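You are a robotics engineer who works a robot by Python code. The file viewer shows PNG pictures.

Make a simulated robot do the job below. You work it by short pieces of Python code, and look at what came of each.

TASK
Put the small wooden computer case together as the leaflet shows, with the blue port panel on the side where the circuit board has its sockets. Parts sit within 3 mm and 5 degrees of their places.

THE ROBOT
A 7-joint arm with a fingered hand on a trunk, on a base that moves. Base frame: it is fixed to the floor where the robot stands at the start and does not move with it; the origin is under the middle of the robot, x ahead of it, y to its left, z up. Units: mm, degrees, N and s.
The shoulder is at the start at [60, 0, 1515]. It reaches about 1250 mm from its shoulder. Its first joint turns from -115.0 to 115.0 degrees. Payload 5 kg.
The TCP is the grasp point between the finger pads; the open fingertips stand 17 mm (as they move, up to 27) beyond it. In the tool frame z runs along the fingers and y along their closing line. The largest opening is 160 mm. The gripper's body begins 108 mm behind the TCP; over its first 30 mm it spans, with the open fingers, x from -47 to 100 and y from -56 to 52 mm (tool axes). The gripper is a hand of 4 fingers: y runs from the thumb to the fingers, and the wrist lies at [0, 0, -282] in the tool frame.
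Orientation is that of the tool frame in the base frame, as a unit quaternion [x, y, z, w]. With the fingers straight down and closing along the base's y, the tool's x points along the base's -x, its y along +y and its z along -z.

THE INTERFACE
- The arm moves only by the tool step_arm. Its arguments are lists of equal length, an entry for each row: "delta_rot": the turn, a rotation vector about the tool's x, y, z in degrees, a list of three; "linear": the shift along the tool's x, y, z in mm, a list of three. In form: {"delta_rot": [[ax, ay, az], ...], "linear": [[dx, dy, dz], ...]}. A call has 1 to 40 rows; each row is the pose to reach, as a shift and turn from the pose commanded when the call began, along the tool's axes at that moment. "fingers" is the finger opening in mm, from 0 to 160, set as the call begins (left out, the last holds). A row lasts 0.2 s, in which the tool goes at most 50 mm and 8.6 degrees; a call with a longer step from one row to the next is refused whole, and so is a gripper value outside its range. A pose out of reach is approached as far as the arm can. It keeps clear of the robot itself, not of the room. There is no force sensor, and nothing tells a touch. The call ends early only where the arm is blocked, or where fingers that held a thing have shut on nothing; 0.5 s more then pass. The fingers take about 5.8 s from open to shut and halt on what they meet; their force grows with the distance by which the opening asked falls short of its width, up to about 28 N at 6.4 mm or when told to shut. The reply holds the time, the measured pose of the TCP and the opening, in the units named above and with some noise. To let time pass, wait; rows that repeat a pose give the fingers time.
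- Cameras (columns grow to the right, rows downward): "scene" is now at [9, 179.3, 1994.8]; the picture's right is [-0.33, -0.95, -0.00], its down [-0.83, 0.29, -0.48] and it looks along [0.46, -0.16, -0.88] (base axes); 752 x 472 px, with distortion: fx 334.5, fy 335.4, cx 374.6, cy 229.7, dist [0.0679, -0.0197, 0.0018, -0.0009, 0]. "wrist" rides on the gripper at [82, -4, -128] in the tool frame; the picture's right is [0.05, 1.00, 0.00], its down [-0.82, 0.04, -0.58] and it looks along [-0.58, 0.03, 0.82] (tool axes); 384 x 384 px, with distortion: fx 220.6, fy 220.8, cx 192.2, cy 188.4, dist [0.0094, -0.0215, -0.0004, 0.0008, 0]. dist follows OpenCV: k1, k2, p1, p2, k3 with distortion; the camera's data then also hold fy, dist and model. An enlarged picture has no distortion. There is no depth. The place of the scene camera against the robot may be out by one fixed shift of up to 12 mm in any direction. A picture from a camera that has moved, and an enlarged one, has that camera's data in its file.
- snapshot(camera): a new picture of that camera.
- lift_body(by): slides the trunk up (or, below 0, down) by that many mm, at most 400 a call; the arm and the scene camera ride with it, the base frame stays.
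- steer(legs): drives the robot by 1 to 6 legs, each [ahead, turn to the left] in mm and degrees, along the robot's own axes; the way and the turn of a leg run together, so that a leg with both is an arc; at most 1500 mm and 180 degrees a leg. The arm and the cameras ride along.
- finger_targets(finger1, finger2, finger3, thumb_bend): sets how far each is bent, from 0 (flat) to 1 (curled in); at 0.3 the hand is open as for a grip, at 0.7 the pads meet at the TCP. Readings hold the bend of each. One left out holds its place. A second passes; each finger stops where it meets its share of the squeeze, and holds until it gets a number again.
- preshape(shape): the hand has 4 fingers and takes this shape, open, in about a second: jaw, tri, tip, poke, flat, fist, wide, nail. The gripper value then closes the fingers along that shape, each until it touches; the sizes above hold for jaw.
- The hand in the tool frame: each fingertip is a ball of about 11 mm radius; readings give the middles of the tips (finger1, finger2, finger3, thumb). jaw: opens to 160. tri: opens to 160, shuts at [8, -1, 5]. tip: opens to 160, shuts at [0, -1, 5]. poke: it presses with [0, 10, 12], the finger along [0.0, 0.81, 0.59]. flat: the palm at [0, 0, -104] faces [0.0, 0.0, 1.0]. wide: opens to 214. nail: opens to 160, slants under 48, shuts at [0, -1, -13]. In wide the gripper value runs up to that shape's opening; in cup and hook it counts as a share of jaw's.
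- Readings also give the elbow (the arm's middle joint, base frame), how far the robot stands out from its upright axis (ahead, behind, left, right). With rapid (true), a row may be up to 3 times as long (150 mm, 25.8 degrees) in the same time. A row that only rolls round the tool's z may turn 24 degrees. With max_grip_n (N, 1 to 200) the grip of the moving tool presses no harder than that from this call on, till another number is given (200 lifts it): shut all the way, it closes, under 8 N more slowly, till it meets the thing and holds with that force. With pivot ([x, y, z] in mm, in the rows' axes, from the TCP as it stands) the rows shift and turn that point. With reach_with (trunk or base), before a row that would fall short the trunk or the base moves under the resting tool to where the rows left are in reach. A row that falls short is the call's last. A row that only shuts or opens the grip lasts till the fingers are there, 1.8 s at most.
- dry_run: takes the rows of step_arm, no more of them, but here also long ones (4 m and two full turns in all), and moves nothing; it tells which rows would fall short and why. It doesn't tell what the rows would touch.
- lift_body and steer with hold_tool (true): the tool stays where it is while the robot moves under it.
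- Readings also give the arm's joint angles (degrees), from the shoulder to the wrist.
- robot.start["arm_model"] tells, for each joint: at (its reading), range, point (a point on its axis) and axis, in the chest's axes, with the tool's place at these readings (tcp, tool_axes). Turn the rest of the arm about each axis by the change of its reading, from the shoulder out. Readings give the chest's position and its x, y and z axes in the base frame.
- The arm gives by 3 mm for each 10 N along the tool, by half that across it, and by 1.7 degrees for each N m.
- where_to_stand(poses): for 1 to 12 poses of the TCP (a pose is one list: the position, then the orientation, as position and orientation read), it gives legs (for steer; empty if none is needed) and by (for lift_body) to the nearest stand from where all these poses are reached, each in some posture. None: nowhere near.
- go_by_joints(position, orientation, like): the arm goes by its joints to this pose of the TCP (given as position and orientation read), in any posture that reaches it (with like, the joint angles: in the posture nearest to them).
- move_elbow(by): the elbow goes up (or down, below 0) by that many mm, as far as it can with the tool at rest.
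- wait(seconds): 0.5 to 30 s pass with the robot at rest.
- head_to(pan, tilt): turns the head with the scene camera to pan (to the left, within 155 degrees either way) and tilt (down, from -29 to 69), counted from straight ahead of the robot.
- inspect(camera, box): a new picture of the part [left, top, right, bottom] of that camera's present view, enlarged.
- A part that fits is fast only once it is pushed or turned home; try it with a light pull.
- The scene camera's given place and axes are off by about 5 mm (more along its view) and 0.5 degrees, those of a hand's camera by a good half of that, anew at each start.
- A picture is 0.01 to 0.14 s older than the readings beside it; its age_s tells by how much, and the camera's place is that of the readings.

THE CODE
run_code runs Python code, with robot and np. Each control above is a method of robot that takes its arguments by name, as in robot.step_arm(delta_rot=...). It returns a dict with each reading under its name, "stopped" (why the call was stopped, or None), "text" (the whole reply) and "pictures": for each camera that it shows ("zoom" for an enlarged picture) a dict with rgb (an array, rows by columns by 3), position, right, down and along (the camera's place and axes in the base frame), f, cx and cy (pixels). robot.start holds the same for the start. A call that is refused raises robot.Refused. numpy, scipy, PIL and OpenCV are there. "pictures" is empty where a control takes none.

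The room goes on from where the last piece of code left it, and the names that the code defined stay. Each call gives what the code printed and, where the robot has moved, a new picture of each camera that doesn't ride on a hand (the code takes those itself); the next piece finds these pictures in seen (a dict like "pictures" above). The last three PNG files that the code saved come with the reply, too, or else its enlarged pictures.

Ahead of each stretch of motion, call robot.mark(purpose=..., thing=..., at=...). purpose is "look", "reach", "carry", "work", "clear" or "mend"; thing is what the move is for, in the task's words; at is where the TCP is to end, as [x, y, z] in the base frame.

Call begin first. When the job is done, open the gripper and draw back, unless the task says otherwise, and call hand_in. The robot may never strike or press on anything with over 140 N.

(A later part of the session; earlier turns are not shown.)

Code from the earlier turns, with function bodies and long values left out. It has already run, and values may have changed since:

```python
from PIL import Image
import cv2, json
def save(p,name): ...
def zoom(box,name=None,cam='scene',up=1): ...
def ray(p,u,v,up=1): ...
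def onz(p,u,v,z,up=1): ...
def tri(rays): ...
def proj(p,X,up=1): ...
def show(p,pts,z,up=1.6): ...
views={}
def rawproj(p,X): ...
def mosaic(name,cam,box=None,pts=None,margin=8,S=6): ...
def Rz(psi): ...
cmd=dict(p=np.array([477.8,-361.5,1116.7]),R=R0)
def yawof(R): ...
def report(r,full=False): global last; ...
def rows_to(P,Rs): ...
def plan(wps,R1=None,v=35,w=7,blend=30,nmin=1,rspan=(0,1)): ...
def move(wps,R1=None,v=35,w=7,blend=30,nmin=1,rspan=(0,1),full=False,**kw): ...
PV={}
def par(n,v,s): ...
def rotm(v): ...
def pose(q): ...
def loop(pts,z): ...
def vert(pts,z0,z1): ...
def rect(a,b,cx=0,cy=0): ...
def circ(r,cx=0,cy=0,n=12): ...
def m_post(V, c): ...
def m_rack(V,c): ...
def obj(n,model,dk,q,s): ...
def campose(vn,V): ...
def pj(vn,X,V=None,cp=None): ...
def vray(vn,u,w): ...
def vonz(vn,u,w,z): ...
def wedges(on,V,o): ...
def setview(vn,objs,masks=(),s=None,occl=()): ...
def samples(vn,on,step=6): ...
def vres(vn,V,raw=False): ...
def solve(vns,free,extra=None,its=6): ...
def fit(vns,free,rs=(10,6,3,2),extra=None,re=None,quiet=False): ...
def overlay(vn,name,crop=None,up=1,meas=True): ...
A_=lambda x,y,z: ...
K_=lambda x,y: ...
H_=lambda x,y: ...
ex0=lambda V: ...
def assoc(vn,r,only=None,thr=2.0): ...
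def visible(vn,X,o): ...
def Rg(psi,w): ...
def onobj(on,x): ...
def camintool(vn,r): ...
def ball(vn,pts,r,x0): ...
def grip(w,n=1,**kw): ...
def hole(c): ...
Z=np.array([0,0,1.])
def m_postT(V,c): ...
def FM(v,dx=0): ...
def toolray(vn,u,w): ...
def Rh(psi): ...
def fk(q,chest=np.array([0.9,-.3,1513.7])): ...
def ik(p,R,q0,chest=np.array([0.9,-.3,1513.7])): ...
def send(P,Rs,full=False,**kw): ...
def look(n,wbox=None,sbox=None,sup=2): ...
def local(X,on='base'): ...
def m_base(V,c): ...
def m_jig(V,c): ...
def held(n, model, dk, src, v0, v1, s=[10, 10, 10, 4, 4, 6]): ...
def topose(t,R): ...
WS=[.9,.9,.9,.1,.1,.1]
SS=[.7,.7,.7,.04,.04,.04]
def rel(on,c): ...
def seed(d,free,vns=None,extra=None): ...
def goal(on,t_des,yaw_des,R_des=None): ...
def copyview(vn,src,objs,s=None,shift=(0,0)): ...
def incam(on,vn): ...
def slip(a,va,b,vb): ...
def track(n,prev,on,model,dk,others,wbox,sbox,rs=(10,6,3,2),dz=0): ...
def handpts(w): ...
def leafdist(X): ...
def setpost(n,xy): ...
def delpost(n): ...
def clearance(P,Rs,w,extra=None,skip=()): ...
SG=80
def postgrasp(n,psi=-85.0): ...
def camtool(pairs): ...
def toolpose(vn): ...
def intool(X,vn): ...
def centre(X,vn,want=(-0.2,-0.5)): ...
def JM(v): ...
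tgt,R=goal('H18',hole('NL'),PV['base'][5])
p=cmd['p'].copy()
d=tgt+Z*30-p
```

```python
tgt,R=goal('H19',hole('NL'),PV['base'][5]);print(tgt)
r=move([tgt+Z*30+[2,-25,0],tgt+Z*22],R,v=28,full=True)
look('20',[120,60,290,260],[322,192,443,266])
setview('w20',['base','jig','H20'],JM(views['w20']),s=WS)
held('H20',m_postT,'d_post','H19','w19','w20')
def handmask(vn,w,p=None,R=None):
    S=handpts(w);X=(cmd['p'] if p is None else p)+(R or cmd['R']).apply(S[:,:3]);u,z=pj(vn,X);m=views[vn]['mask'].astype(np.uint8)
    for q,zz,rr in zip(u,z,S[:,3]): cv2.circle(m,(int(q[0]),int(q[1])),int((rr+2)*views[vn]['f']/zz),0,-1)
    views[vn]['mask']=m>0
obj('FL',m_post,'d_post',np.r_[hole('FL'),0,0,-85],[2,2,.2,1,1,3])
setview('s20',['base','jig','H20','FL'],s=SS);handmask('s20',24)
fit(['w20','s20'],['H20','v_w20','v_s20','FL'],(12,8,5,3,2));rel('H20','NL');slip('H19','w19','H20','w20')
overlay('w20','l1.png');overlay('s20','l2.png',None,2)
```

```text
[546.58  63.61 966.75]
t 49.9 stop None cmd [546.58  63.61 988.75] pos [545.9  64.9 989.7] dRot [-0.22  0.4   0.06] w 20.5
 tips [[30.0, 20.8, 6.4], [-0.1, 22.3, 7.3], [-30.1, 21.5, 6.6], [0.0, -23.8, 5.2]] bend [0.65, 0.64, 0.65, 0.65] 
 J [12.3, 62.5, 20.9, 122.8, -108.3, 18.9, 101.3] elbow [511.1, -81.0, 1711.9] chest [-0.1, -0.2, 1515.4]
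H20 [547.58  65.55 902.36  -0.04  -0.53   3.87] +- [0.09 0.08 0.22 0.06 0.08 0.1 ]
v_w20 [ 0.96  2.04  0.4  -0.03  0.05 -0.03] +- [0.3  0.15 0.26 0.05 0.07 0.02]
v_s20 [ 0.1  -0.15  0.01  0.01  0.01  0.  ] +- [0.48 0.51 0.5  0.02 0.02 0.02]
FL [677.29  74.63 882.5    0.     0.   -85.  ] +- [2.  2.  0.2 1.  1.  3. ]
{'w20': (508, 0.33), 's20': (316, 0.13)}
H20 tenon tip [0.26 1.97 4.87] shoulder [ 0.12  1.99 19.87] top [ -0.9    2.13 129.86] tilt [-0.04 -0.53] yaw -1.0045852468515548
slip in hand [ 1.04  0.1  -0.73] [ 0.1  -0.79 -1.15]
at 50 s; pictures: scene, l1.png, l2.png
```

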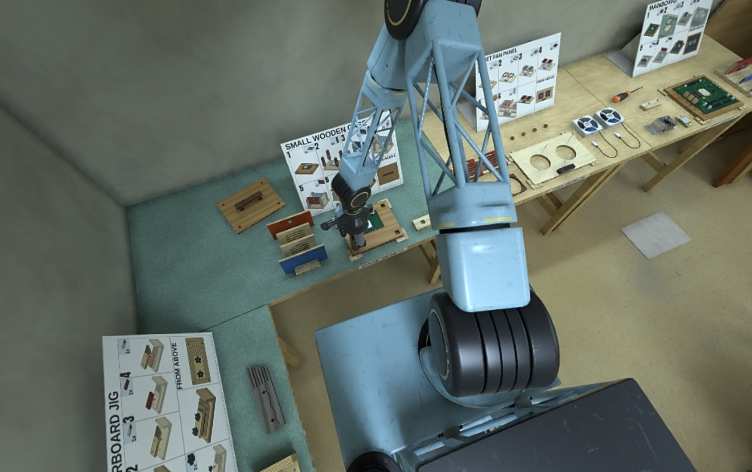

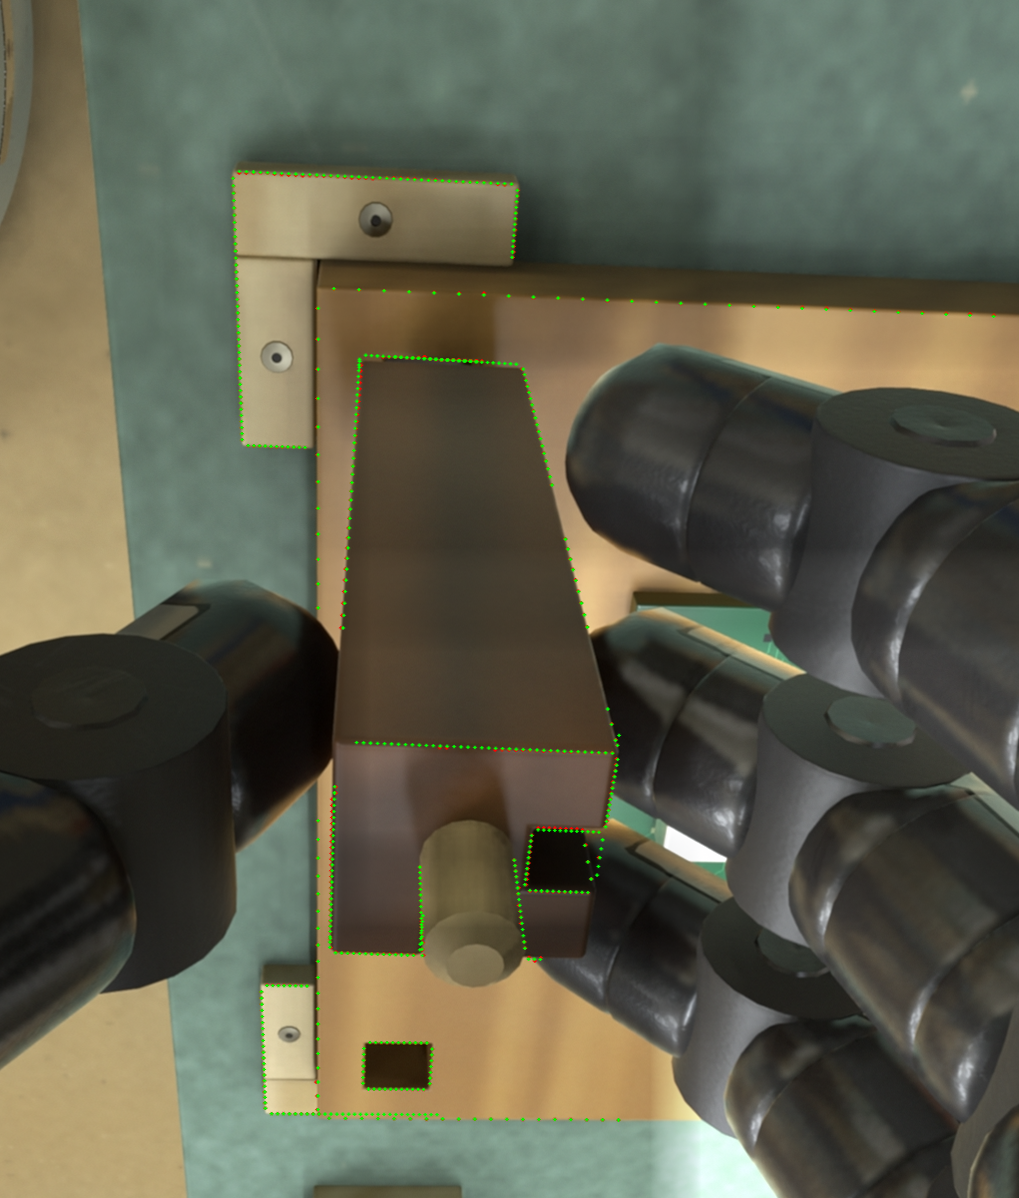

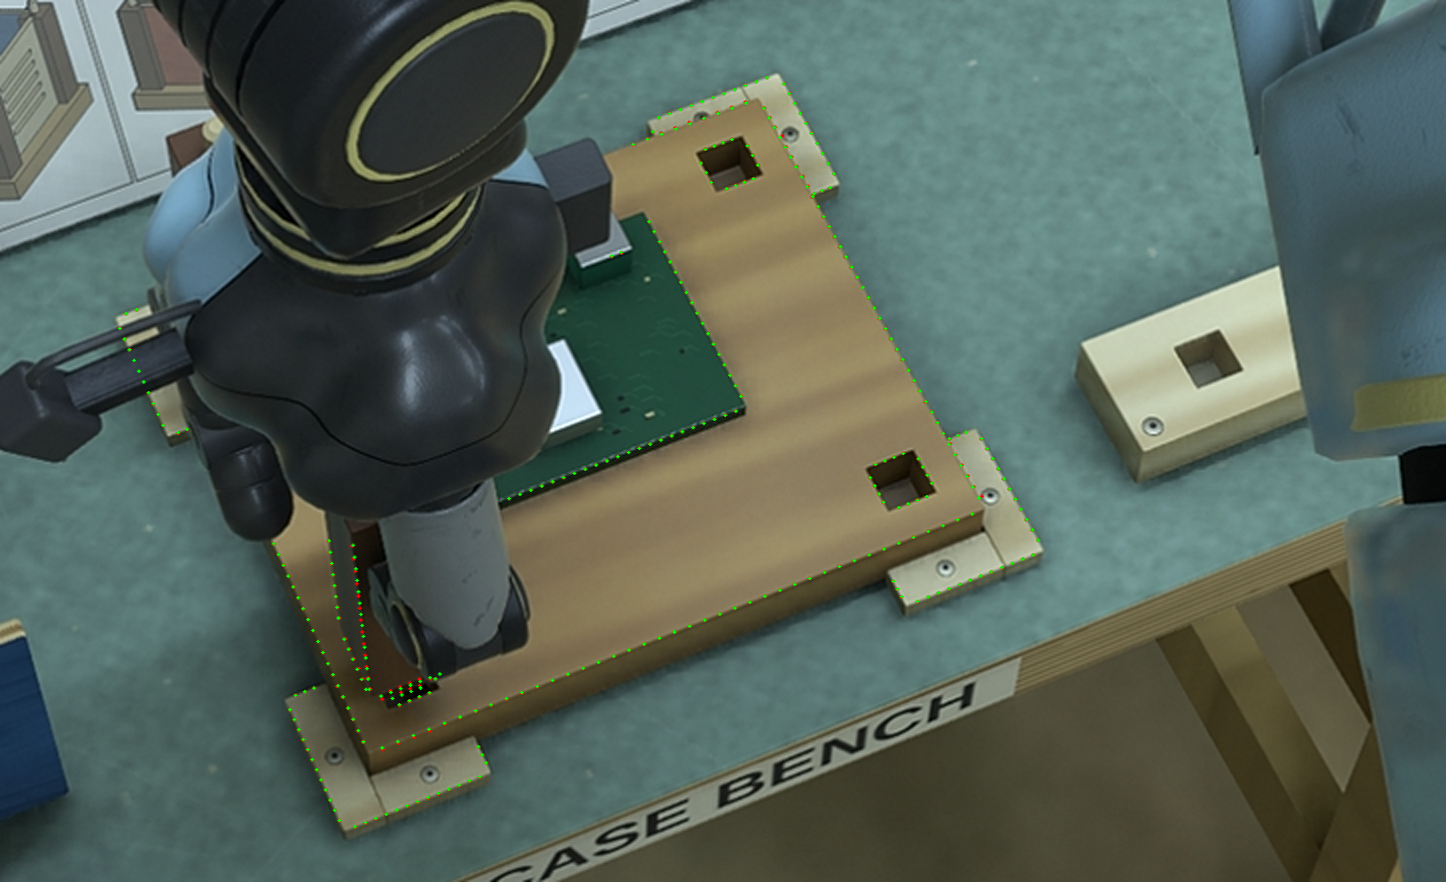

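```python
print(PV['base'])
par('base',PV['base'],[1,1,.05,.01,.01,.5])
setview('s15',['base','jig','FL','rack'],[[(590,0),(724,0),(724,460),(710,460),(710,130),(590,130)]],s=SS)
fit(['w20','s20','s15'],['H20','v_w20','v_s20','v_s15','FL','base'],(5,3,2,2));rel('H20','NL');rel('FL','FL')
overlay('w20','l1.png',(200,130,600,480),3);overlay('s20','l2.png',(120,240,280,430),5);overlay('w20','l3.png',(220,850,660,1190),3)
```

```text
[619.69 -15.59 882.51  -0.01  -0.     4.88]
H20 [547.58  65.55 902.39  -0.04  -0.56   3.83] +- [0.09 0.08 0.23 0.06 0.08 0.1 ]
v_w20 [ 0.88  2.05  0.42 -0.04  0.04 -0.03] +- [0.31 0.16 0.27 0.05 0.07 0.02]
v_s20 [ 0.06 -0.17  0.01  0.01  0.01  0.01] +- [0.48 0.51 0.5  0.02 0.02 0.02]
v_s15 [ 0.25 -0.11  0.11  0.    0.01  0.01] +- [0.47 0.52 0.46 0.02 0.02 0.02]
FL [677.65  74.79 882.5    0.1   -0.07 -84.53] +- [0.27 0.17 0.2  0.11 0.14 0.37]
base [619.63 -15.55 882.54  -0.01  -0.     4.92] +- [0.05 0.05 0.05 0.01 0.01 0.02]
{'w20': (508, 0.32), 's20': (317, 0.12), 's15': (635, 0.13)}
H20 tenon tip [0.39 1.97 4.87] shoulder [ 0.24  1.99 19.86] top [ -0.82   2.14 129.86] tilt [-0.04 -0.56] yaw -1.0935336270121425
FL tenon tip [  0.52   0.07 -15.02] shoulder [ 0.5   0.04 -0.02] top [  0.36  -0.16 109.98] tilt [ 0.1  -0.07] yaw 0.5411799102017625
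at 50 s; pictures: l1.png, l2.png, l3.png
```

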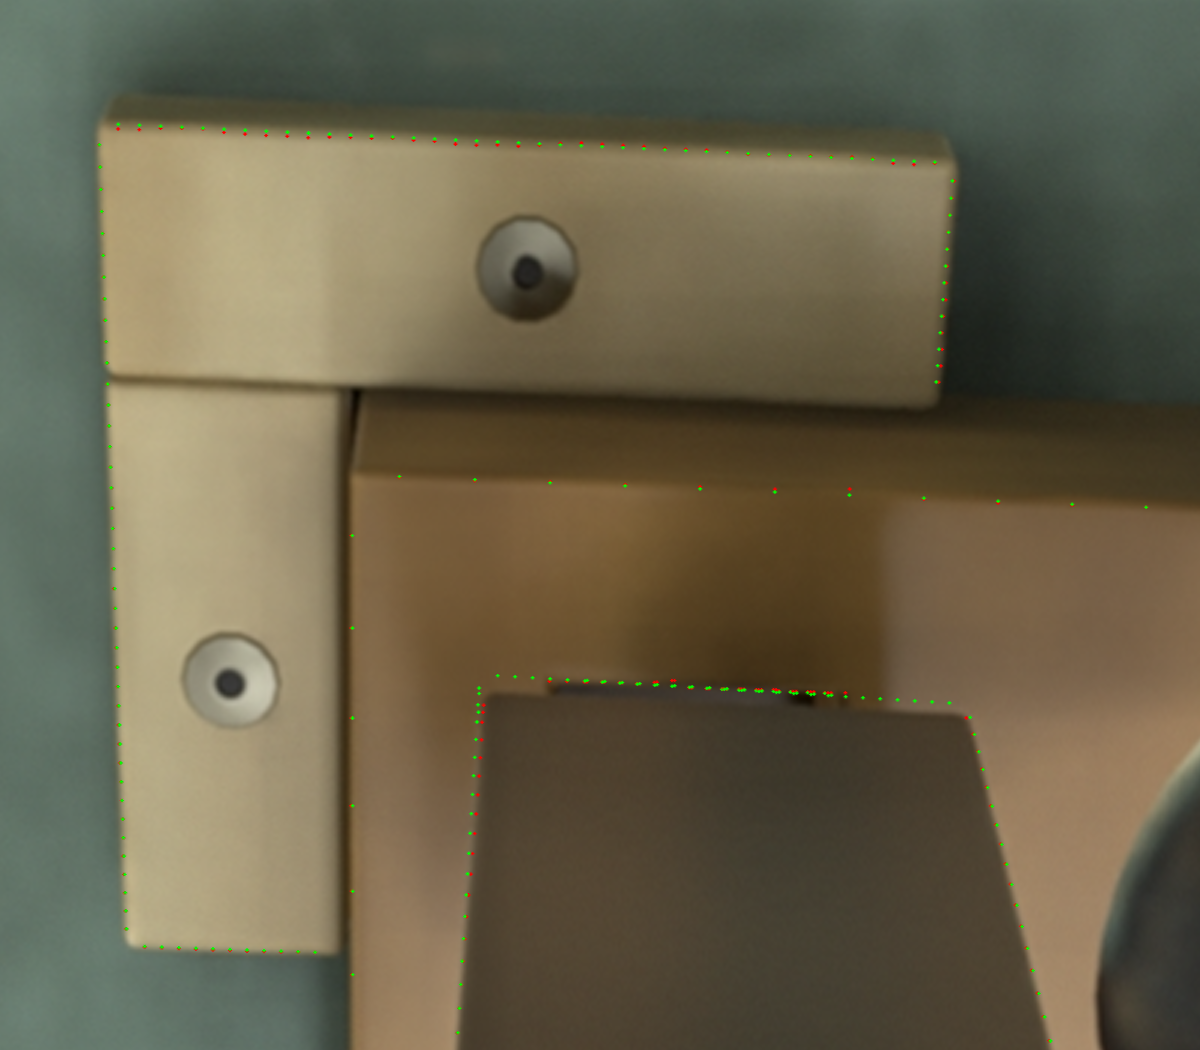

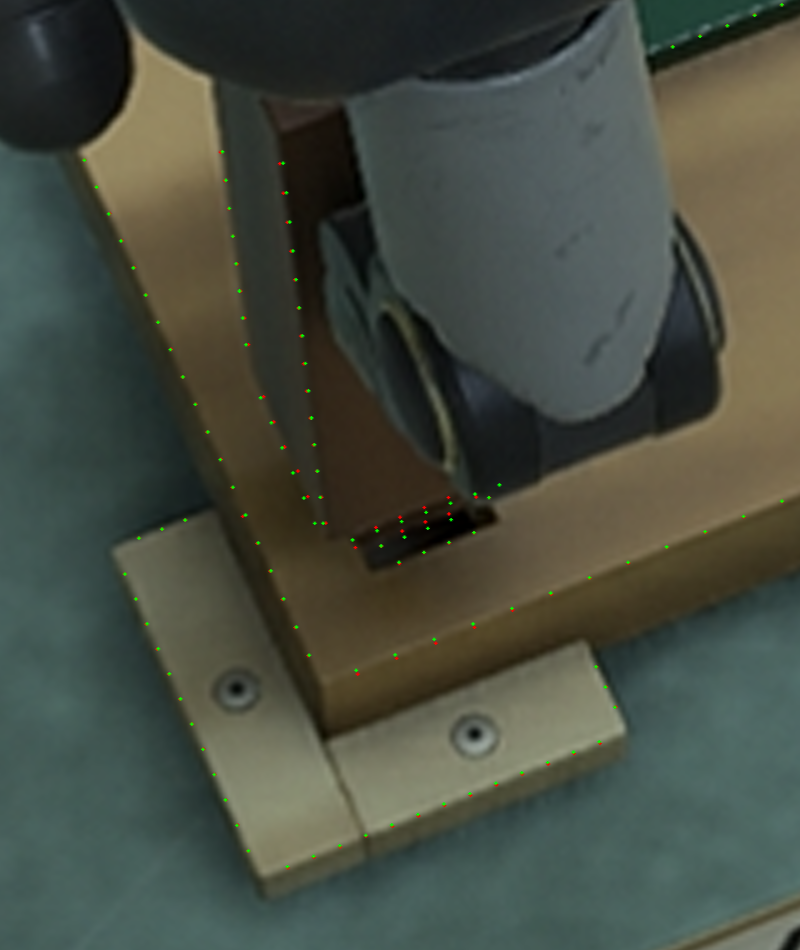

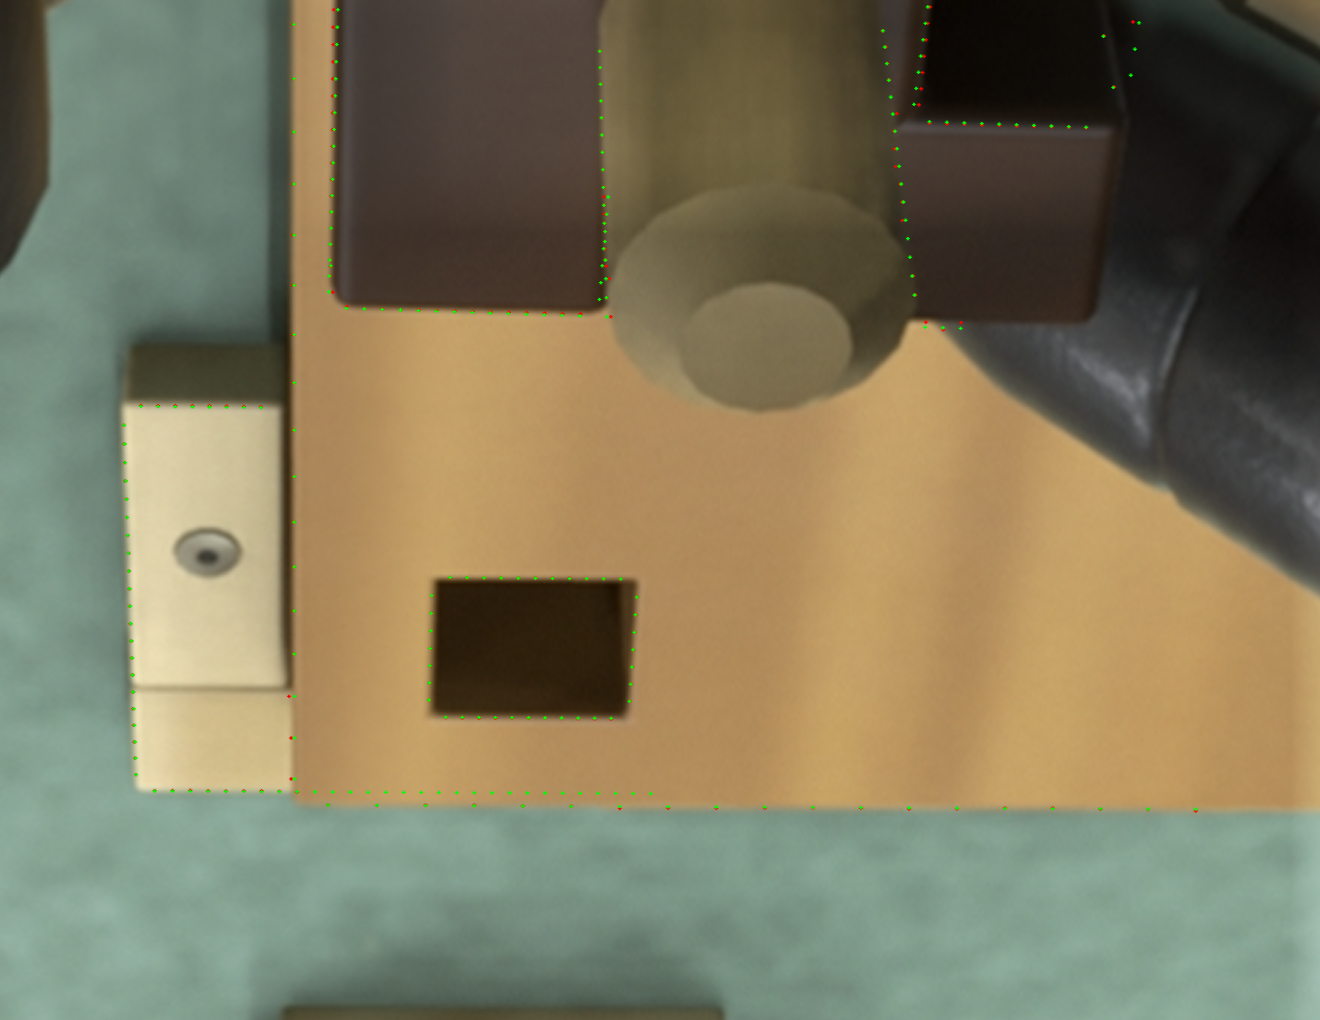

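```python
m0=views['w20']['mask'].copy();views['w20']['mask'][350:372,378:488]=False
PV['H20'][1]-=.7;PV['H20'][3]-=.36
fit(['w20','s20'],['H20','v_w20','v_s20'],(4,3,2),quiet=True);rel('H20','NL')
views['w20']['mask']=m0
fit(['w20','s20'],['H20','v_w20','v_s20'],(2,2,1.5));rel('H20','NL');slip('H19','w19','H20','w20')
overlay('w20','l1.png',(280,300,680,1010),1.8);overlay('s20','l2.png',(120,240,280,430),4)
```

```text
{'w20': (467, 0.31), 's20': (318, 0.11)}
H20 tenon tip [0.65 1.27 5.32] shoulder [ 0.46  1.44 20.32] top [ -0.89   2.74 130.31] tilt [-0.62 -0.76] yaw -0.6252107287934194
H20 [547.87  65.   902.92  -0.66  -0.77   4.41] +- [0.08 0.09 0.22 0.07 0.08 0.11]
v_w20 [ 0.86  2.    0.49 -0.02  0.03 -0.03] +- [0.29 0.15 0.25 0.05 0.07 0.02]
v_s20 [ 0.12 -0.18 -0.05  0.    0.01  0.01] +- [0.48 0.51 0.5  0.02 0.02 0.02]
{'w20': (492, 0.29), 's20': (315, 0.11)}
H20 tenon tip [0.66 1.24 5.4 ] shoulder [ 0.48  1.42 20.4 ] top [ -0.88   2.79 130.38] tilt [-0.66 -0.77] yaw -0.5111733223548143
slip in hand [ 1.35 -0.46 -0.25] [-0.54 -1.01 -0.62]
at 50 s; pictures: l1.png, l2.png
```

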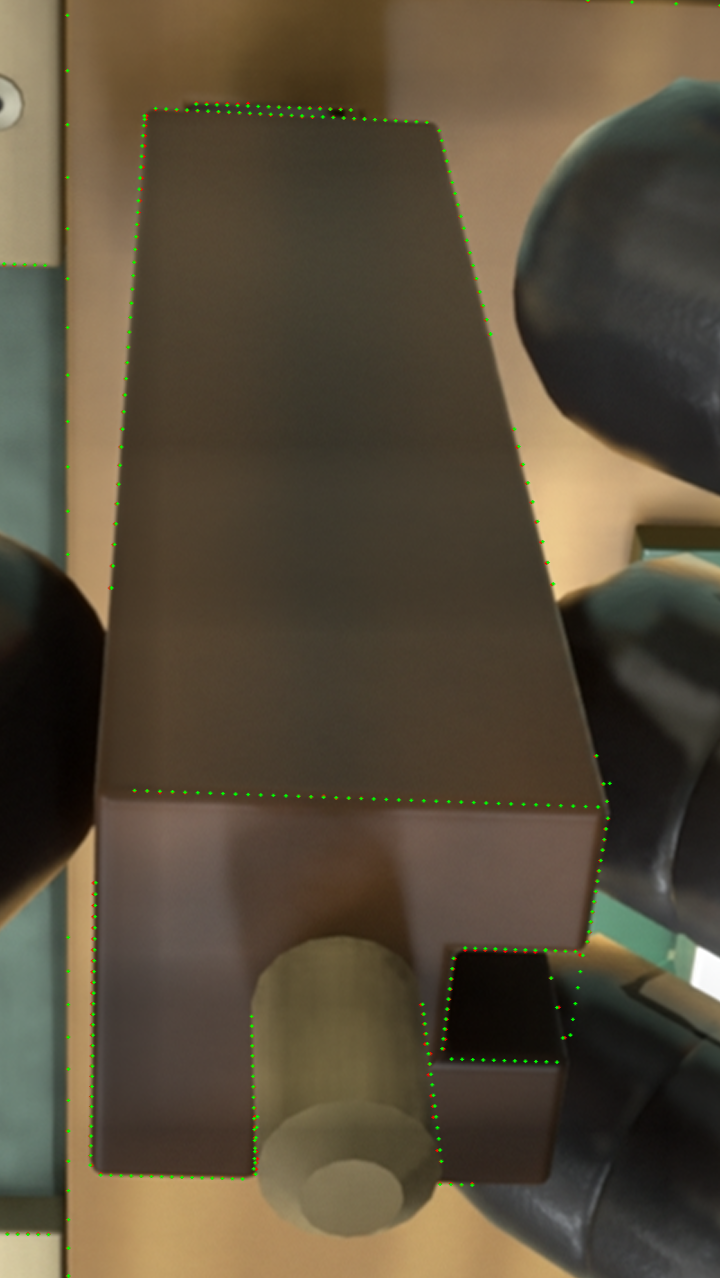

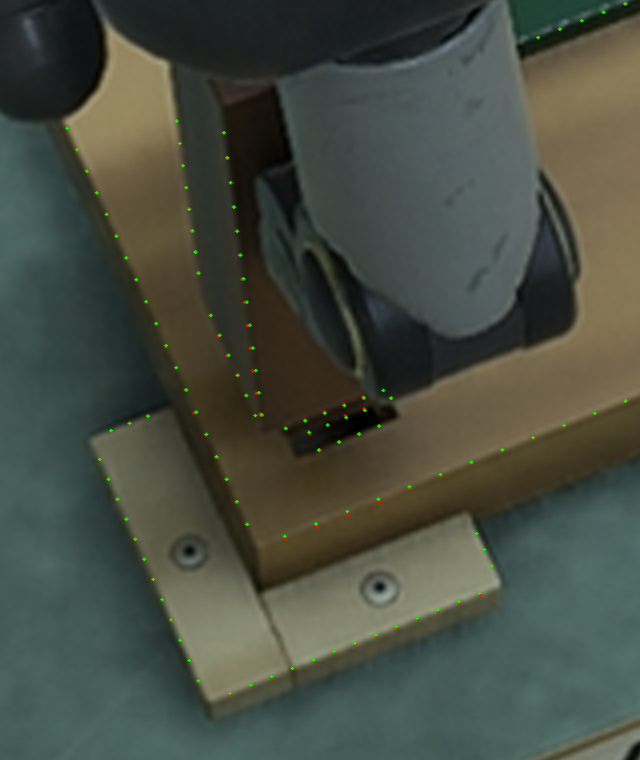

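```python
p,R=goal('H20',hole('NL'),PV['base'][5]);print(p)
robot.mark(purpose='work',thing='second corner post',at=p.tolist())
r=send([p+Z*h for h in (19,17.5,16,14,11.5,9)],[R]*6,full=True)
track('21','20','H20',m_postT,'d_post',['base','jig'],[120,60,290,260],[322,192,443,266]);rel('H21','NL')
overlay('w21','l1.png',(200,100,680,1010),1.3);overlay('s21','l2.png',(120,240,280,430),4)
```

```text
[547.4   61.16 968.34]
t 51.6 stop None cmd [547.4   61.16 977.34] pos [548.4  60.9 978.3] dRot [-0.08 -0.18 -0.35] w 20.3
 tips [[30.0, 20.8, 6.4], [-0.1, 22.3, 7.3], [-30.1, 21.5, 6.6], [0.0, -23.8, 5.2]] bend [0.65, 0.64, 0.65, 0.65] 
 J [12.4, 63.8, 20.0, 121.6, -109.4, 17.7, 101.5] elbow [520.7, -84.3, 1700.0] chest [-0.3, -0.3, 1515.6]
H21 [547.92  63.1  891.11   0.57   0.56   4.33] +- [0.07 0.1  0.22 0.07 0.07 0.11]
v_w21 [ 0.94  1.72 -1.78 -0.05  0.01 -0.01] +- [0.27 0.14 0.25 0.05 0.06 0.02]
v_s21 [ 0.31 -0.31 -0.26  0.01  0.01  0.01] +- [0.49 0.51 0.5  0.02 0.02 0.02]
{'w21': (506, 0.37), 's21': (308, 0.12)}
slip in hand [-1.42  0.73 -0.24] [ 0.58  0.97 -0.08]
H21 tenon tip [ 0.23 -0.3  -6.41] shoulder [ 0.36 -0.47  8.58] top [  1.33  -1.68 118.57] tilt [0.57 0.56] yaw -0.5923056939163658
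at 52 s; pictures: scene, l1.png, l2.png
```

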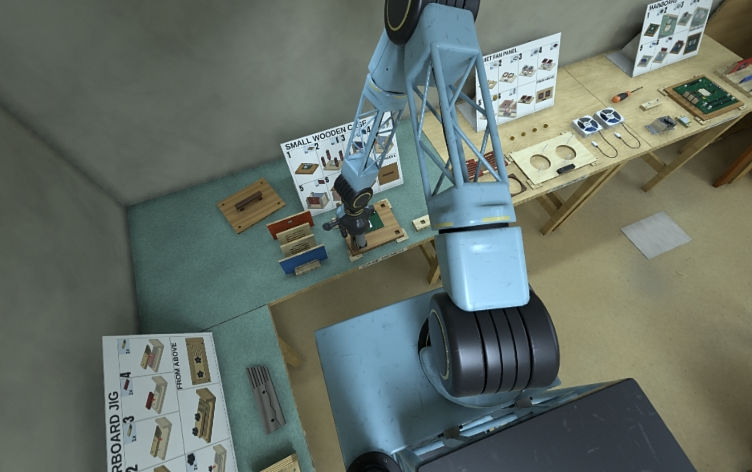

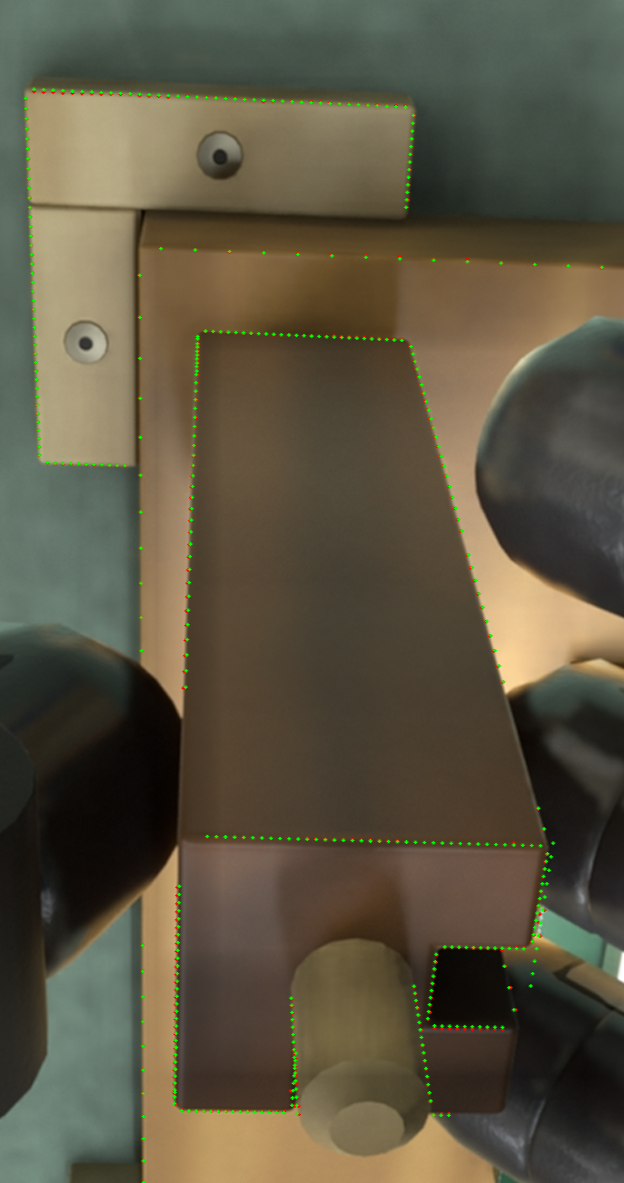

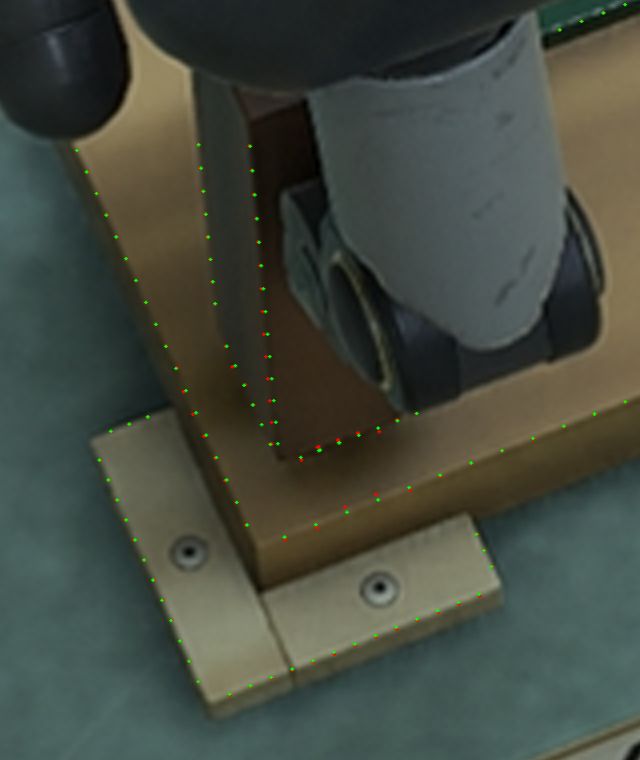

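```python
def seat(on,c,h=SG,over=1.5):
    e=onobj(on,[0,0,h])-hole(c)-Z*h;p=cmd['p']-e;R=cmd['R']
    hs=np.linspace(e[2],-over,int(np.ceil((e[2]+over)/3))+1)[1:]
    return send([p+Z*x for x in hs],[R]*len(hs))
r=seat('H21','NL')
setpost('NL',hole('NL'));delpost('P2')
p=cmd['p'].copy();g,R1=postgrasp('P3')
robot.mark(purpose='clear',thing='second corner post',at=(p+Z*90).tolist())
r=grip(44)
P,Rs=plan([p+Z*92,g+Z*92,g],R1,v=35,blend=30,rspan=(.2,.8))
c=clearance(P,Rs,44);print(len(P),c);assert min(v[0] for v in c.values())>5
robot.mark(purpose='reach',thing='third corner post',at=g.tolist())
r=send(P,Rs,full=True)
look('22',[130,60,255,260],[322,185,443,262])
setview('w22',['rack','P3','P4'],[FM(views['w22'],-25)[0],[(580,330),(749,300),(749,1200),(560,1000),(575,700)]],s=WS)
fit(['w22'],['v_w22'],(14,10,6,3,2));overlay('w22','l1.png')
obj('NL',m_post,'d_post',np.r_[hole('NL'),0,0,5],[2,2,2,1,1,3])
setview('s22',['base','jig','FL','NL'],s=SS);fit(['s22'],['NL','v_s22']);rel('NL','NL')
print(intool(onobj('P3',[0,0,SG]),'w22'))
```

```text
t 52.7 stop None cmd [546.22  62.4  967.26] pos [547.   63.5 968. ] dRot [-0.08 -0.18 -0.43] w 20.2
t 54.1 stop None cmd [546.22  62.4  967.26] pos [546.1  62.8 967. ] dRot [-0.08 -0.18 -0.43] w 44.4
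 tips [[30.3, 32.9, 6.9], [0.2, 32.8, 6.1], [-29.4, 32.1, 6.9], [-0.2, -34.1, 4.0]] bend [0.59, 0.59, 0.59, 0.59] 
 J [12.9, 65.4, 20.6, 121.0, -111.2, 18.8, 102.7] elbow [521.6, -90.1, 1686.0] chest [-0.2, -0.2, 1515.6]
19 {'P3': (8.1, 17), 'P3d': (16.6, 16), 'P4': (14.7, 17), 'P4d': (26.7, 16), 'NL': (7.3, 0), 'NLd': (15.8, 1)}
t 58.4 stop None cmd [ 581.81 -335.47  967.65] pos [ 580.4 -335.1  967.8] dRot [-0.02  0.26 -0.38] w 45.0
 tips [[29.8, 32.5, 6.1], [0.2, 32.8, 6.1], [-29.4, 32.1, 6.9], [-0.2, -34.1, 4.0]] bend [0.59, 0.59, 0.59, 0.59] 
 J [53.3, 68.7, 24.6, 102.9, -68.5, 23.1, 17.7] elbow [360.5, -373.2, 1658.3] chest [-0.3, -0.4, 1515.3]
v_w22 [-0.41  0.05 -0.03 -0.02  0.11  0.06] +- [0.06 0.07 0.05 0.02 0.02 0.03]
{'w22': (440, 0.53)}
NL [547.67  63.62 881.93   0.13   0.1    4.36] +- [0.82 0.22 1.7  0.11 0.17 0.43]
v_s22 [ 0.24 -0.21  0.03  0.01  0.01  0.  ] +- [0.47 0.49 0.43 0.02 0.02 0.02]
{'s22': (629, 0.13)}
NL tenon tip [  0.14   0.11 -15.6 ] shoulder [ 0.16  0.07 -0.6 ] top [  0.33  -0.21 109.4 ] tilt [0.13 0.1 ] yaw -0.561202915520866
[-0.24  1.56  5.47]
at 58 s; pictures: scene, l2.png, l1.png
```

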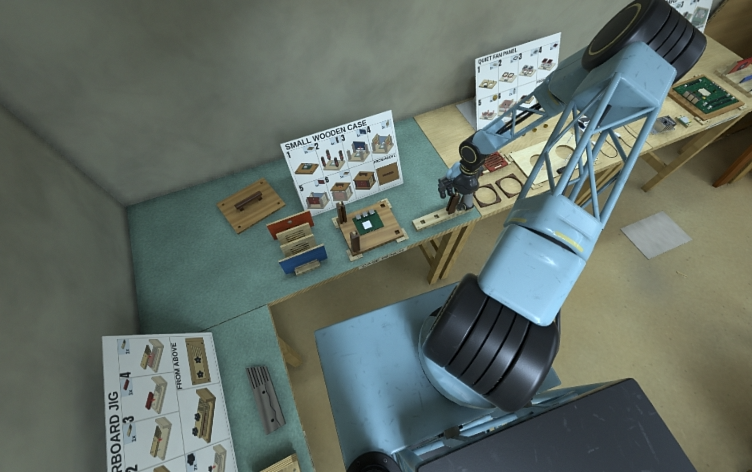

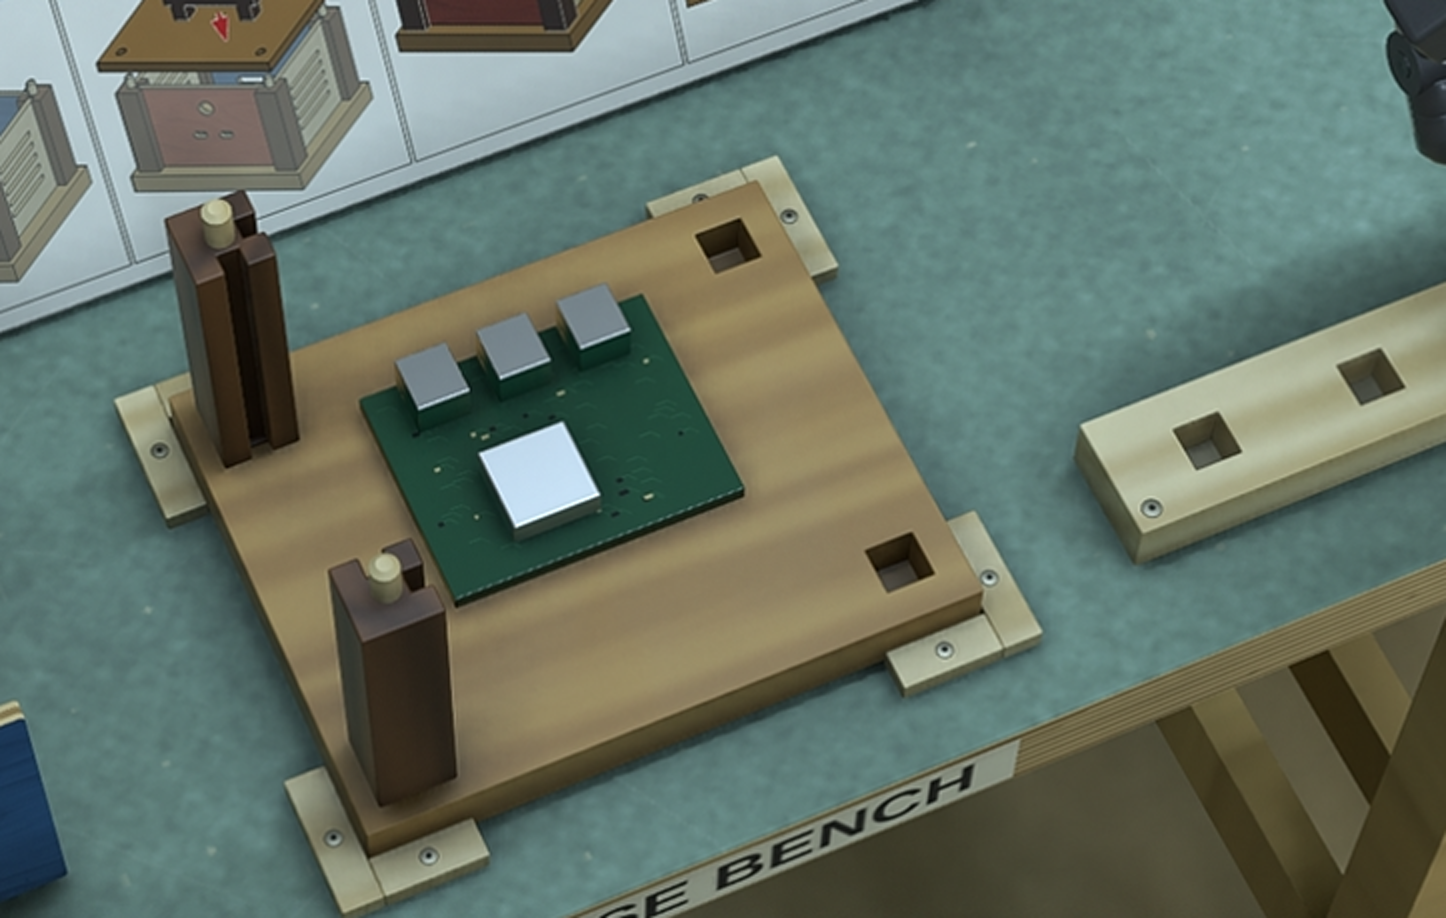

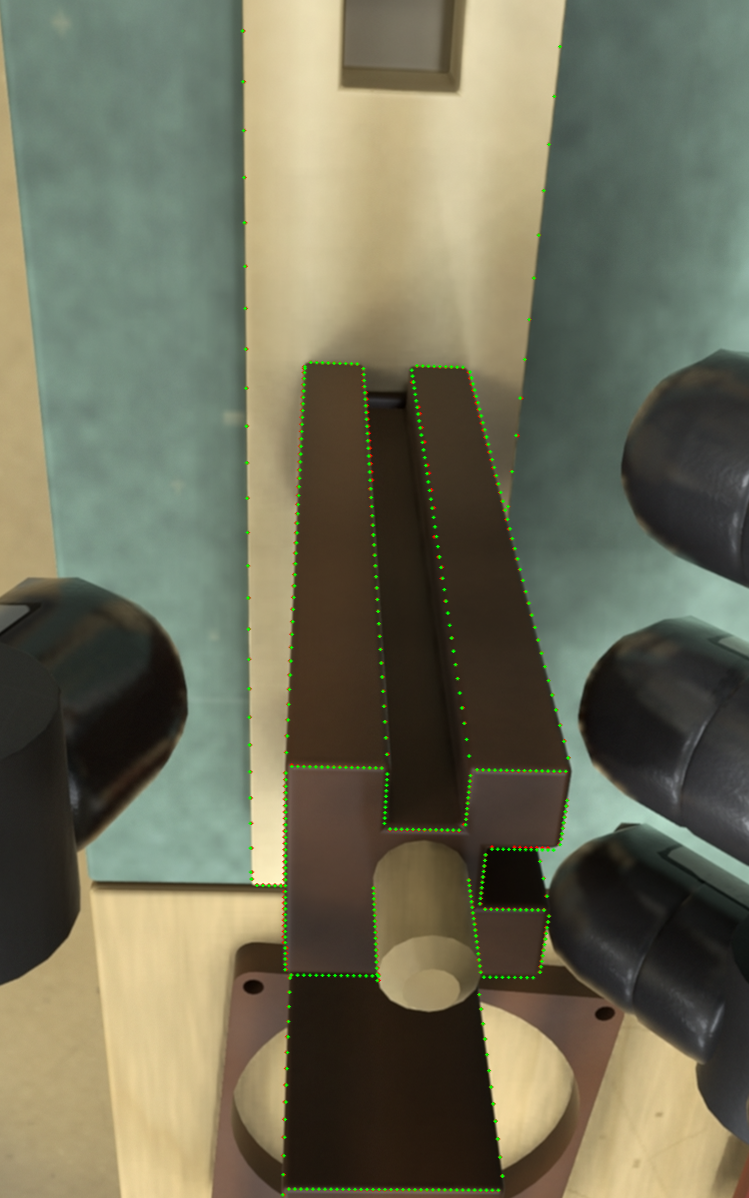

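```python
p=centre(onobj('P3',[0,0,SG]),'w22',(-0.2,0.4));R=cmd['R']
r=send([p]*7,[R]*7,fingers=21,max_grip_n=12,full=True)
robot.mark(purpose='carry',thing='third corner post',at=(hole('NR')+Z*86).tolist())
r=send([p+Z*h for h in(2,6,12,19,25,29)],[R]*6,full=True)
look('23',[130,60,255,260])
setview('w23',['rack','P4','H23'],JM(views['w23']),s=WS);PV['v_w23'][:]=PV['v_w22']
held('H23',m_postT,'d_post','P3','w22','w23');PV['H23'][0]-=1.1
fit(['w23'],['v_w23','H23'],(14,10,6,3,2));slip('P3','w22','H23','w23');overlay('w23','l1.png')
```

```text
in tool [-0.24  1.56  5.47] shift [1.16 0.06 0.  ]
t 60.2 stop None cmd [ 582.97 -335.41  967.65] pos [ 581.7 -333.8  968.3] dRot [-0.02  0.26 -0.38] w 22.4
 tips [[30.2, 16.4, 4.1], [-0.2, 23.1, 5.2], [-29.8, 16.3, 3.4], [-0.4, -21.0, 3.7]] bend [0.68, 0.64, 0.68, 0.65] 
 J [53.2, 68.6, 24.7, 102.9, -68.4, 23.1, 17.8] elbow [360.3, -373.7, 1661.3] chest [-0.2, -0.5, 1515.2]
t 62.0 stop None cmd [ 582.97 -335.41  996.65] pos [ 581.3 -335.9  997.7] dRot [-0.02  0.26 -0.3 ] w 21.8
 tips [[30.1, 19.2, 6.1], [-0.1, 21.8, 6.4], [-30.0, 19.5, 6.2], [-0.3, -24.0, 4.2]] bend [0.66, 0.64, 0.66, 0.64] 
 J [54.4, 65.9, 26.2, 104.6, -66.3, 24.5, 16.0] elbow [350.0, -370.4, 1683.1] chest [-0.3, -0.7, 1515.2]
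v_w23 [ 0.42 -0.01 -0.6  -0.05  0.13 -0.02] +- [0.21 0.27 0.28 0.08 0.04 0.05]
H23 [ 583.81 -334.95  910.38    1.29   -1.93   95.98] +- [0.07 0.25 0.26 0.09 0.05 0.13]
{'w23': (470, 0.54)}
slip in hand [ 0.78  1.35 -2.1 ] [ 1.21 -1.88  0.87]
at 62 s; pictures: scene, l1.png
```

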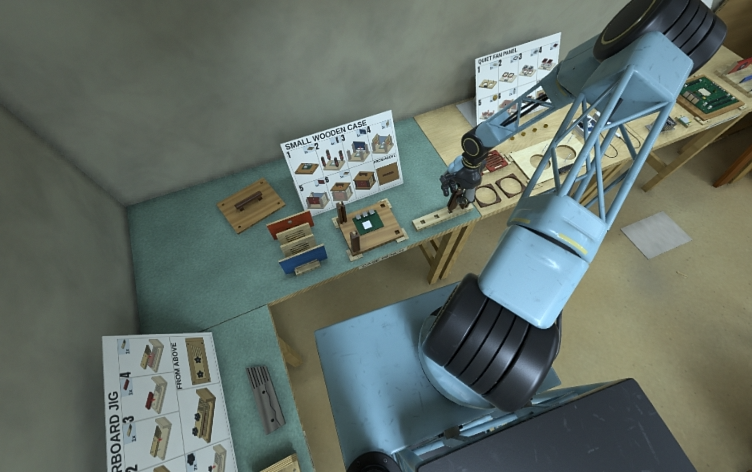

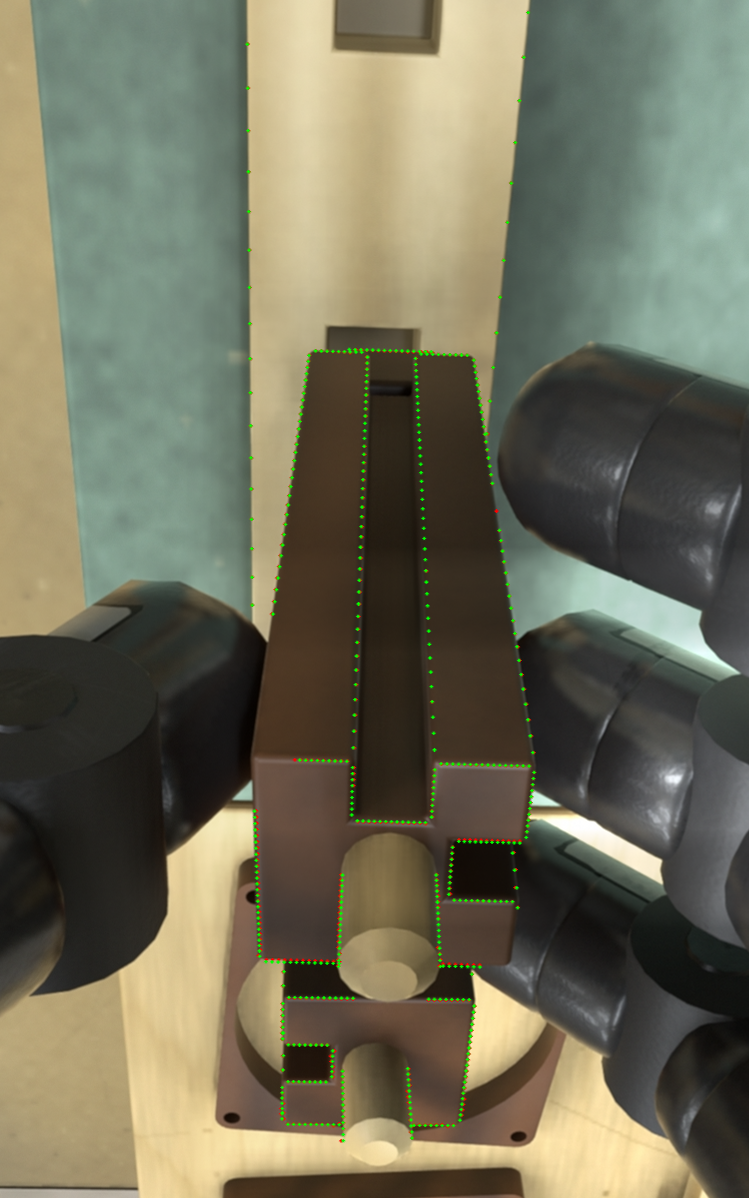

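```python
tgt,R=goal('H23',hole('NR'),PV['base'][5]+90);print(tgt)
r=move([tgt+Z*30+[2,-25,0],tgt+Z*25],R,v=28,full=True)
look('24',[120,30,300,260],[322,192,443,266])
setview('w24',['base','jig','H24','rack'],JM(views['w24']),s=WS)
held('H24',m_postT,'d_post','H23','w23','w24')
setview('s24',['base','jig','H24','FL','NL'],s=SS);handmask('s24',24)
fit(['w24','s24'],['H24','v_w24','v_s24'],(12,8,5,3,2));rel('H24','NR');slip('H23','w23','H24','w24')
overlay('w24','l1.png');overlay('s24','l2.png',(300,60,600,380),3)
```

```text
[ 564.2  -104.38  968.79]
t 64.7 stop None cmd [ 564.2  -104.38  993.79] pos [ 563.7 -103.7  993.9] dRot [-0.03 -0.03  0.17] w 21.8
 tips [[30.3, 20.3, 6.5], [-0.3, 22.6, 7.1], [-29.3, 19.9, 5.9], [-0.3, -24.0, 4.2]] bend [0.65, 0.64, 0.65, 0.64] 
 J [20.8, 59.8, 10.6, 118.8, -83.9, 10.1, 64.2] elbow [487.8, -154.1, 1725.9] chest [0.4, 0.2, 1514.6]
H24 [ 560.87 -103.22  906.68    0.41    1.45   95.32] +- [0.07 0.06 0.15 0.05 0.07 0.1 ]
v_w24 [ 0.56 -0.81 -0.31 -0.1   0.1  -0.02] +- [0.25 0.21 0.12 0.05 0.06 0.01]
v_s24 [-0.06 -0.16  0.21  0.    0.    0.01] +- [0.43 0.46 0.41 0.02 0.02 0.02]
{'w24': (515, 0.32), 's24': (610, 0.14)}
H24 tenon tip [-1.37  2.83  9.14] shoulder [-1.    2.69 24.13] top [  1.7    1.65 134.1 ] tilt [0.41 1.45] yaw 0.399301208277393
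slip in hand [-2.58  0.68  0.34] [ 0.23  1.8  -0.04]
at 65 s; pictures: scene, l1.png, l2.png
```

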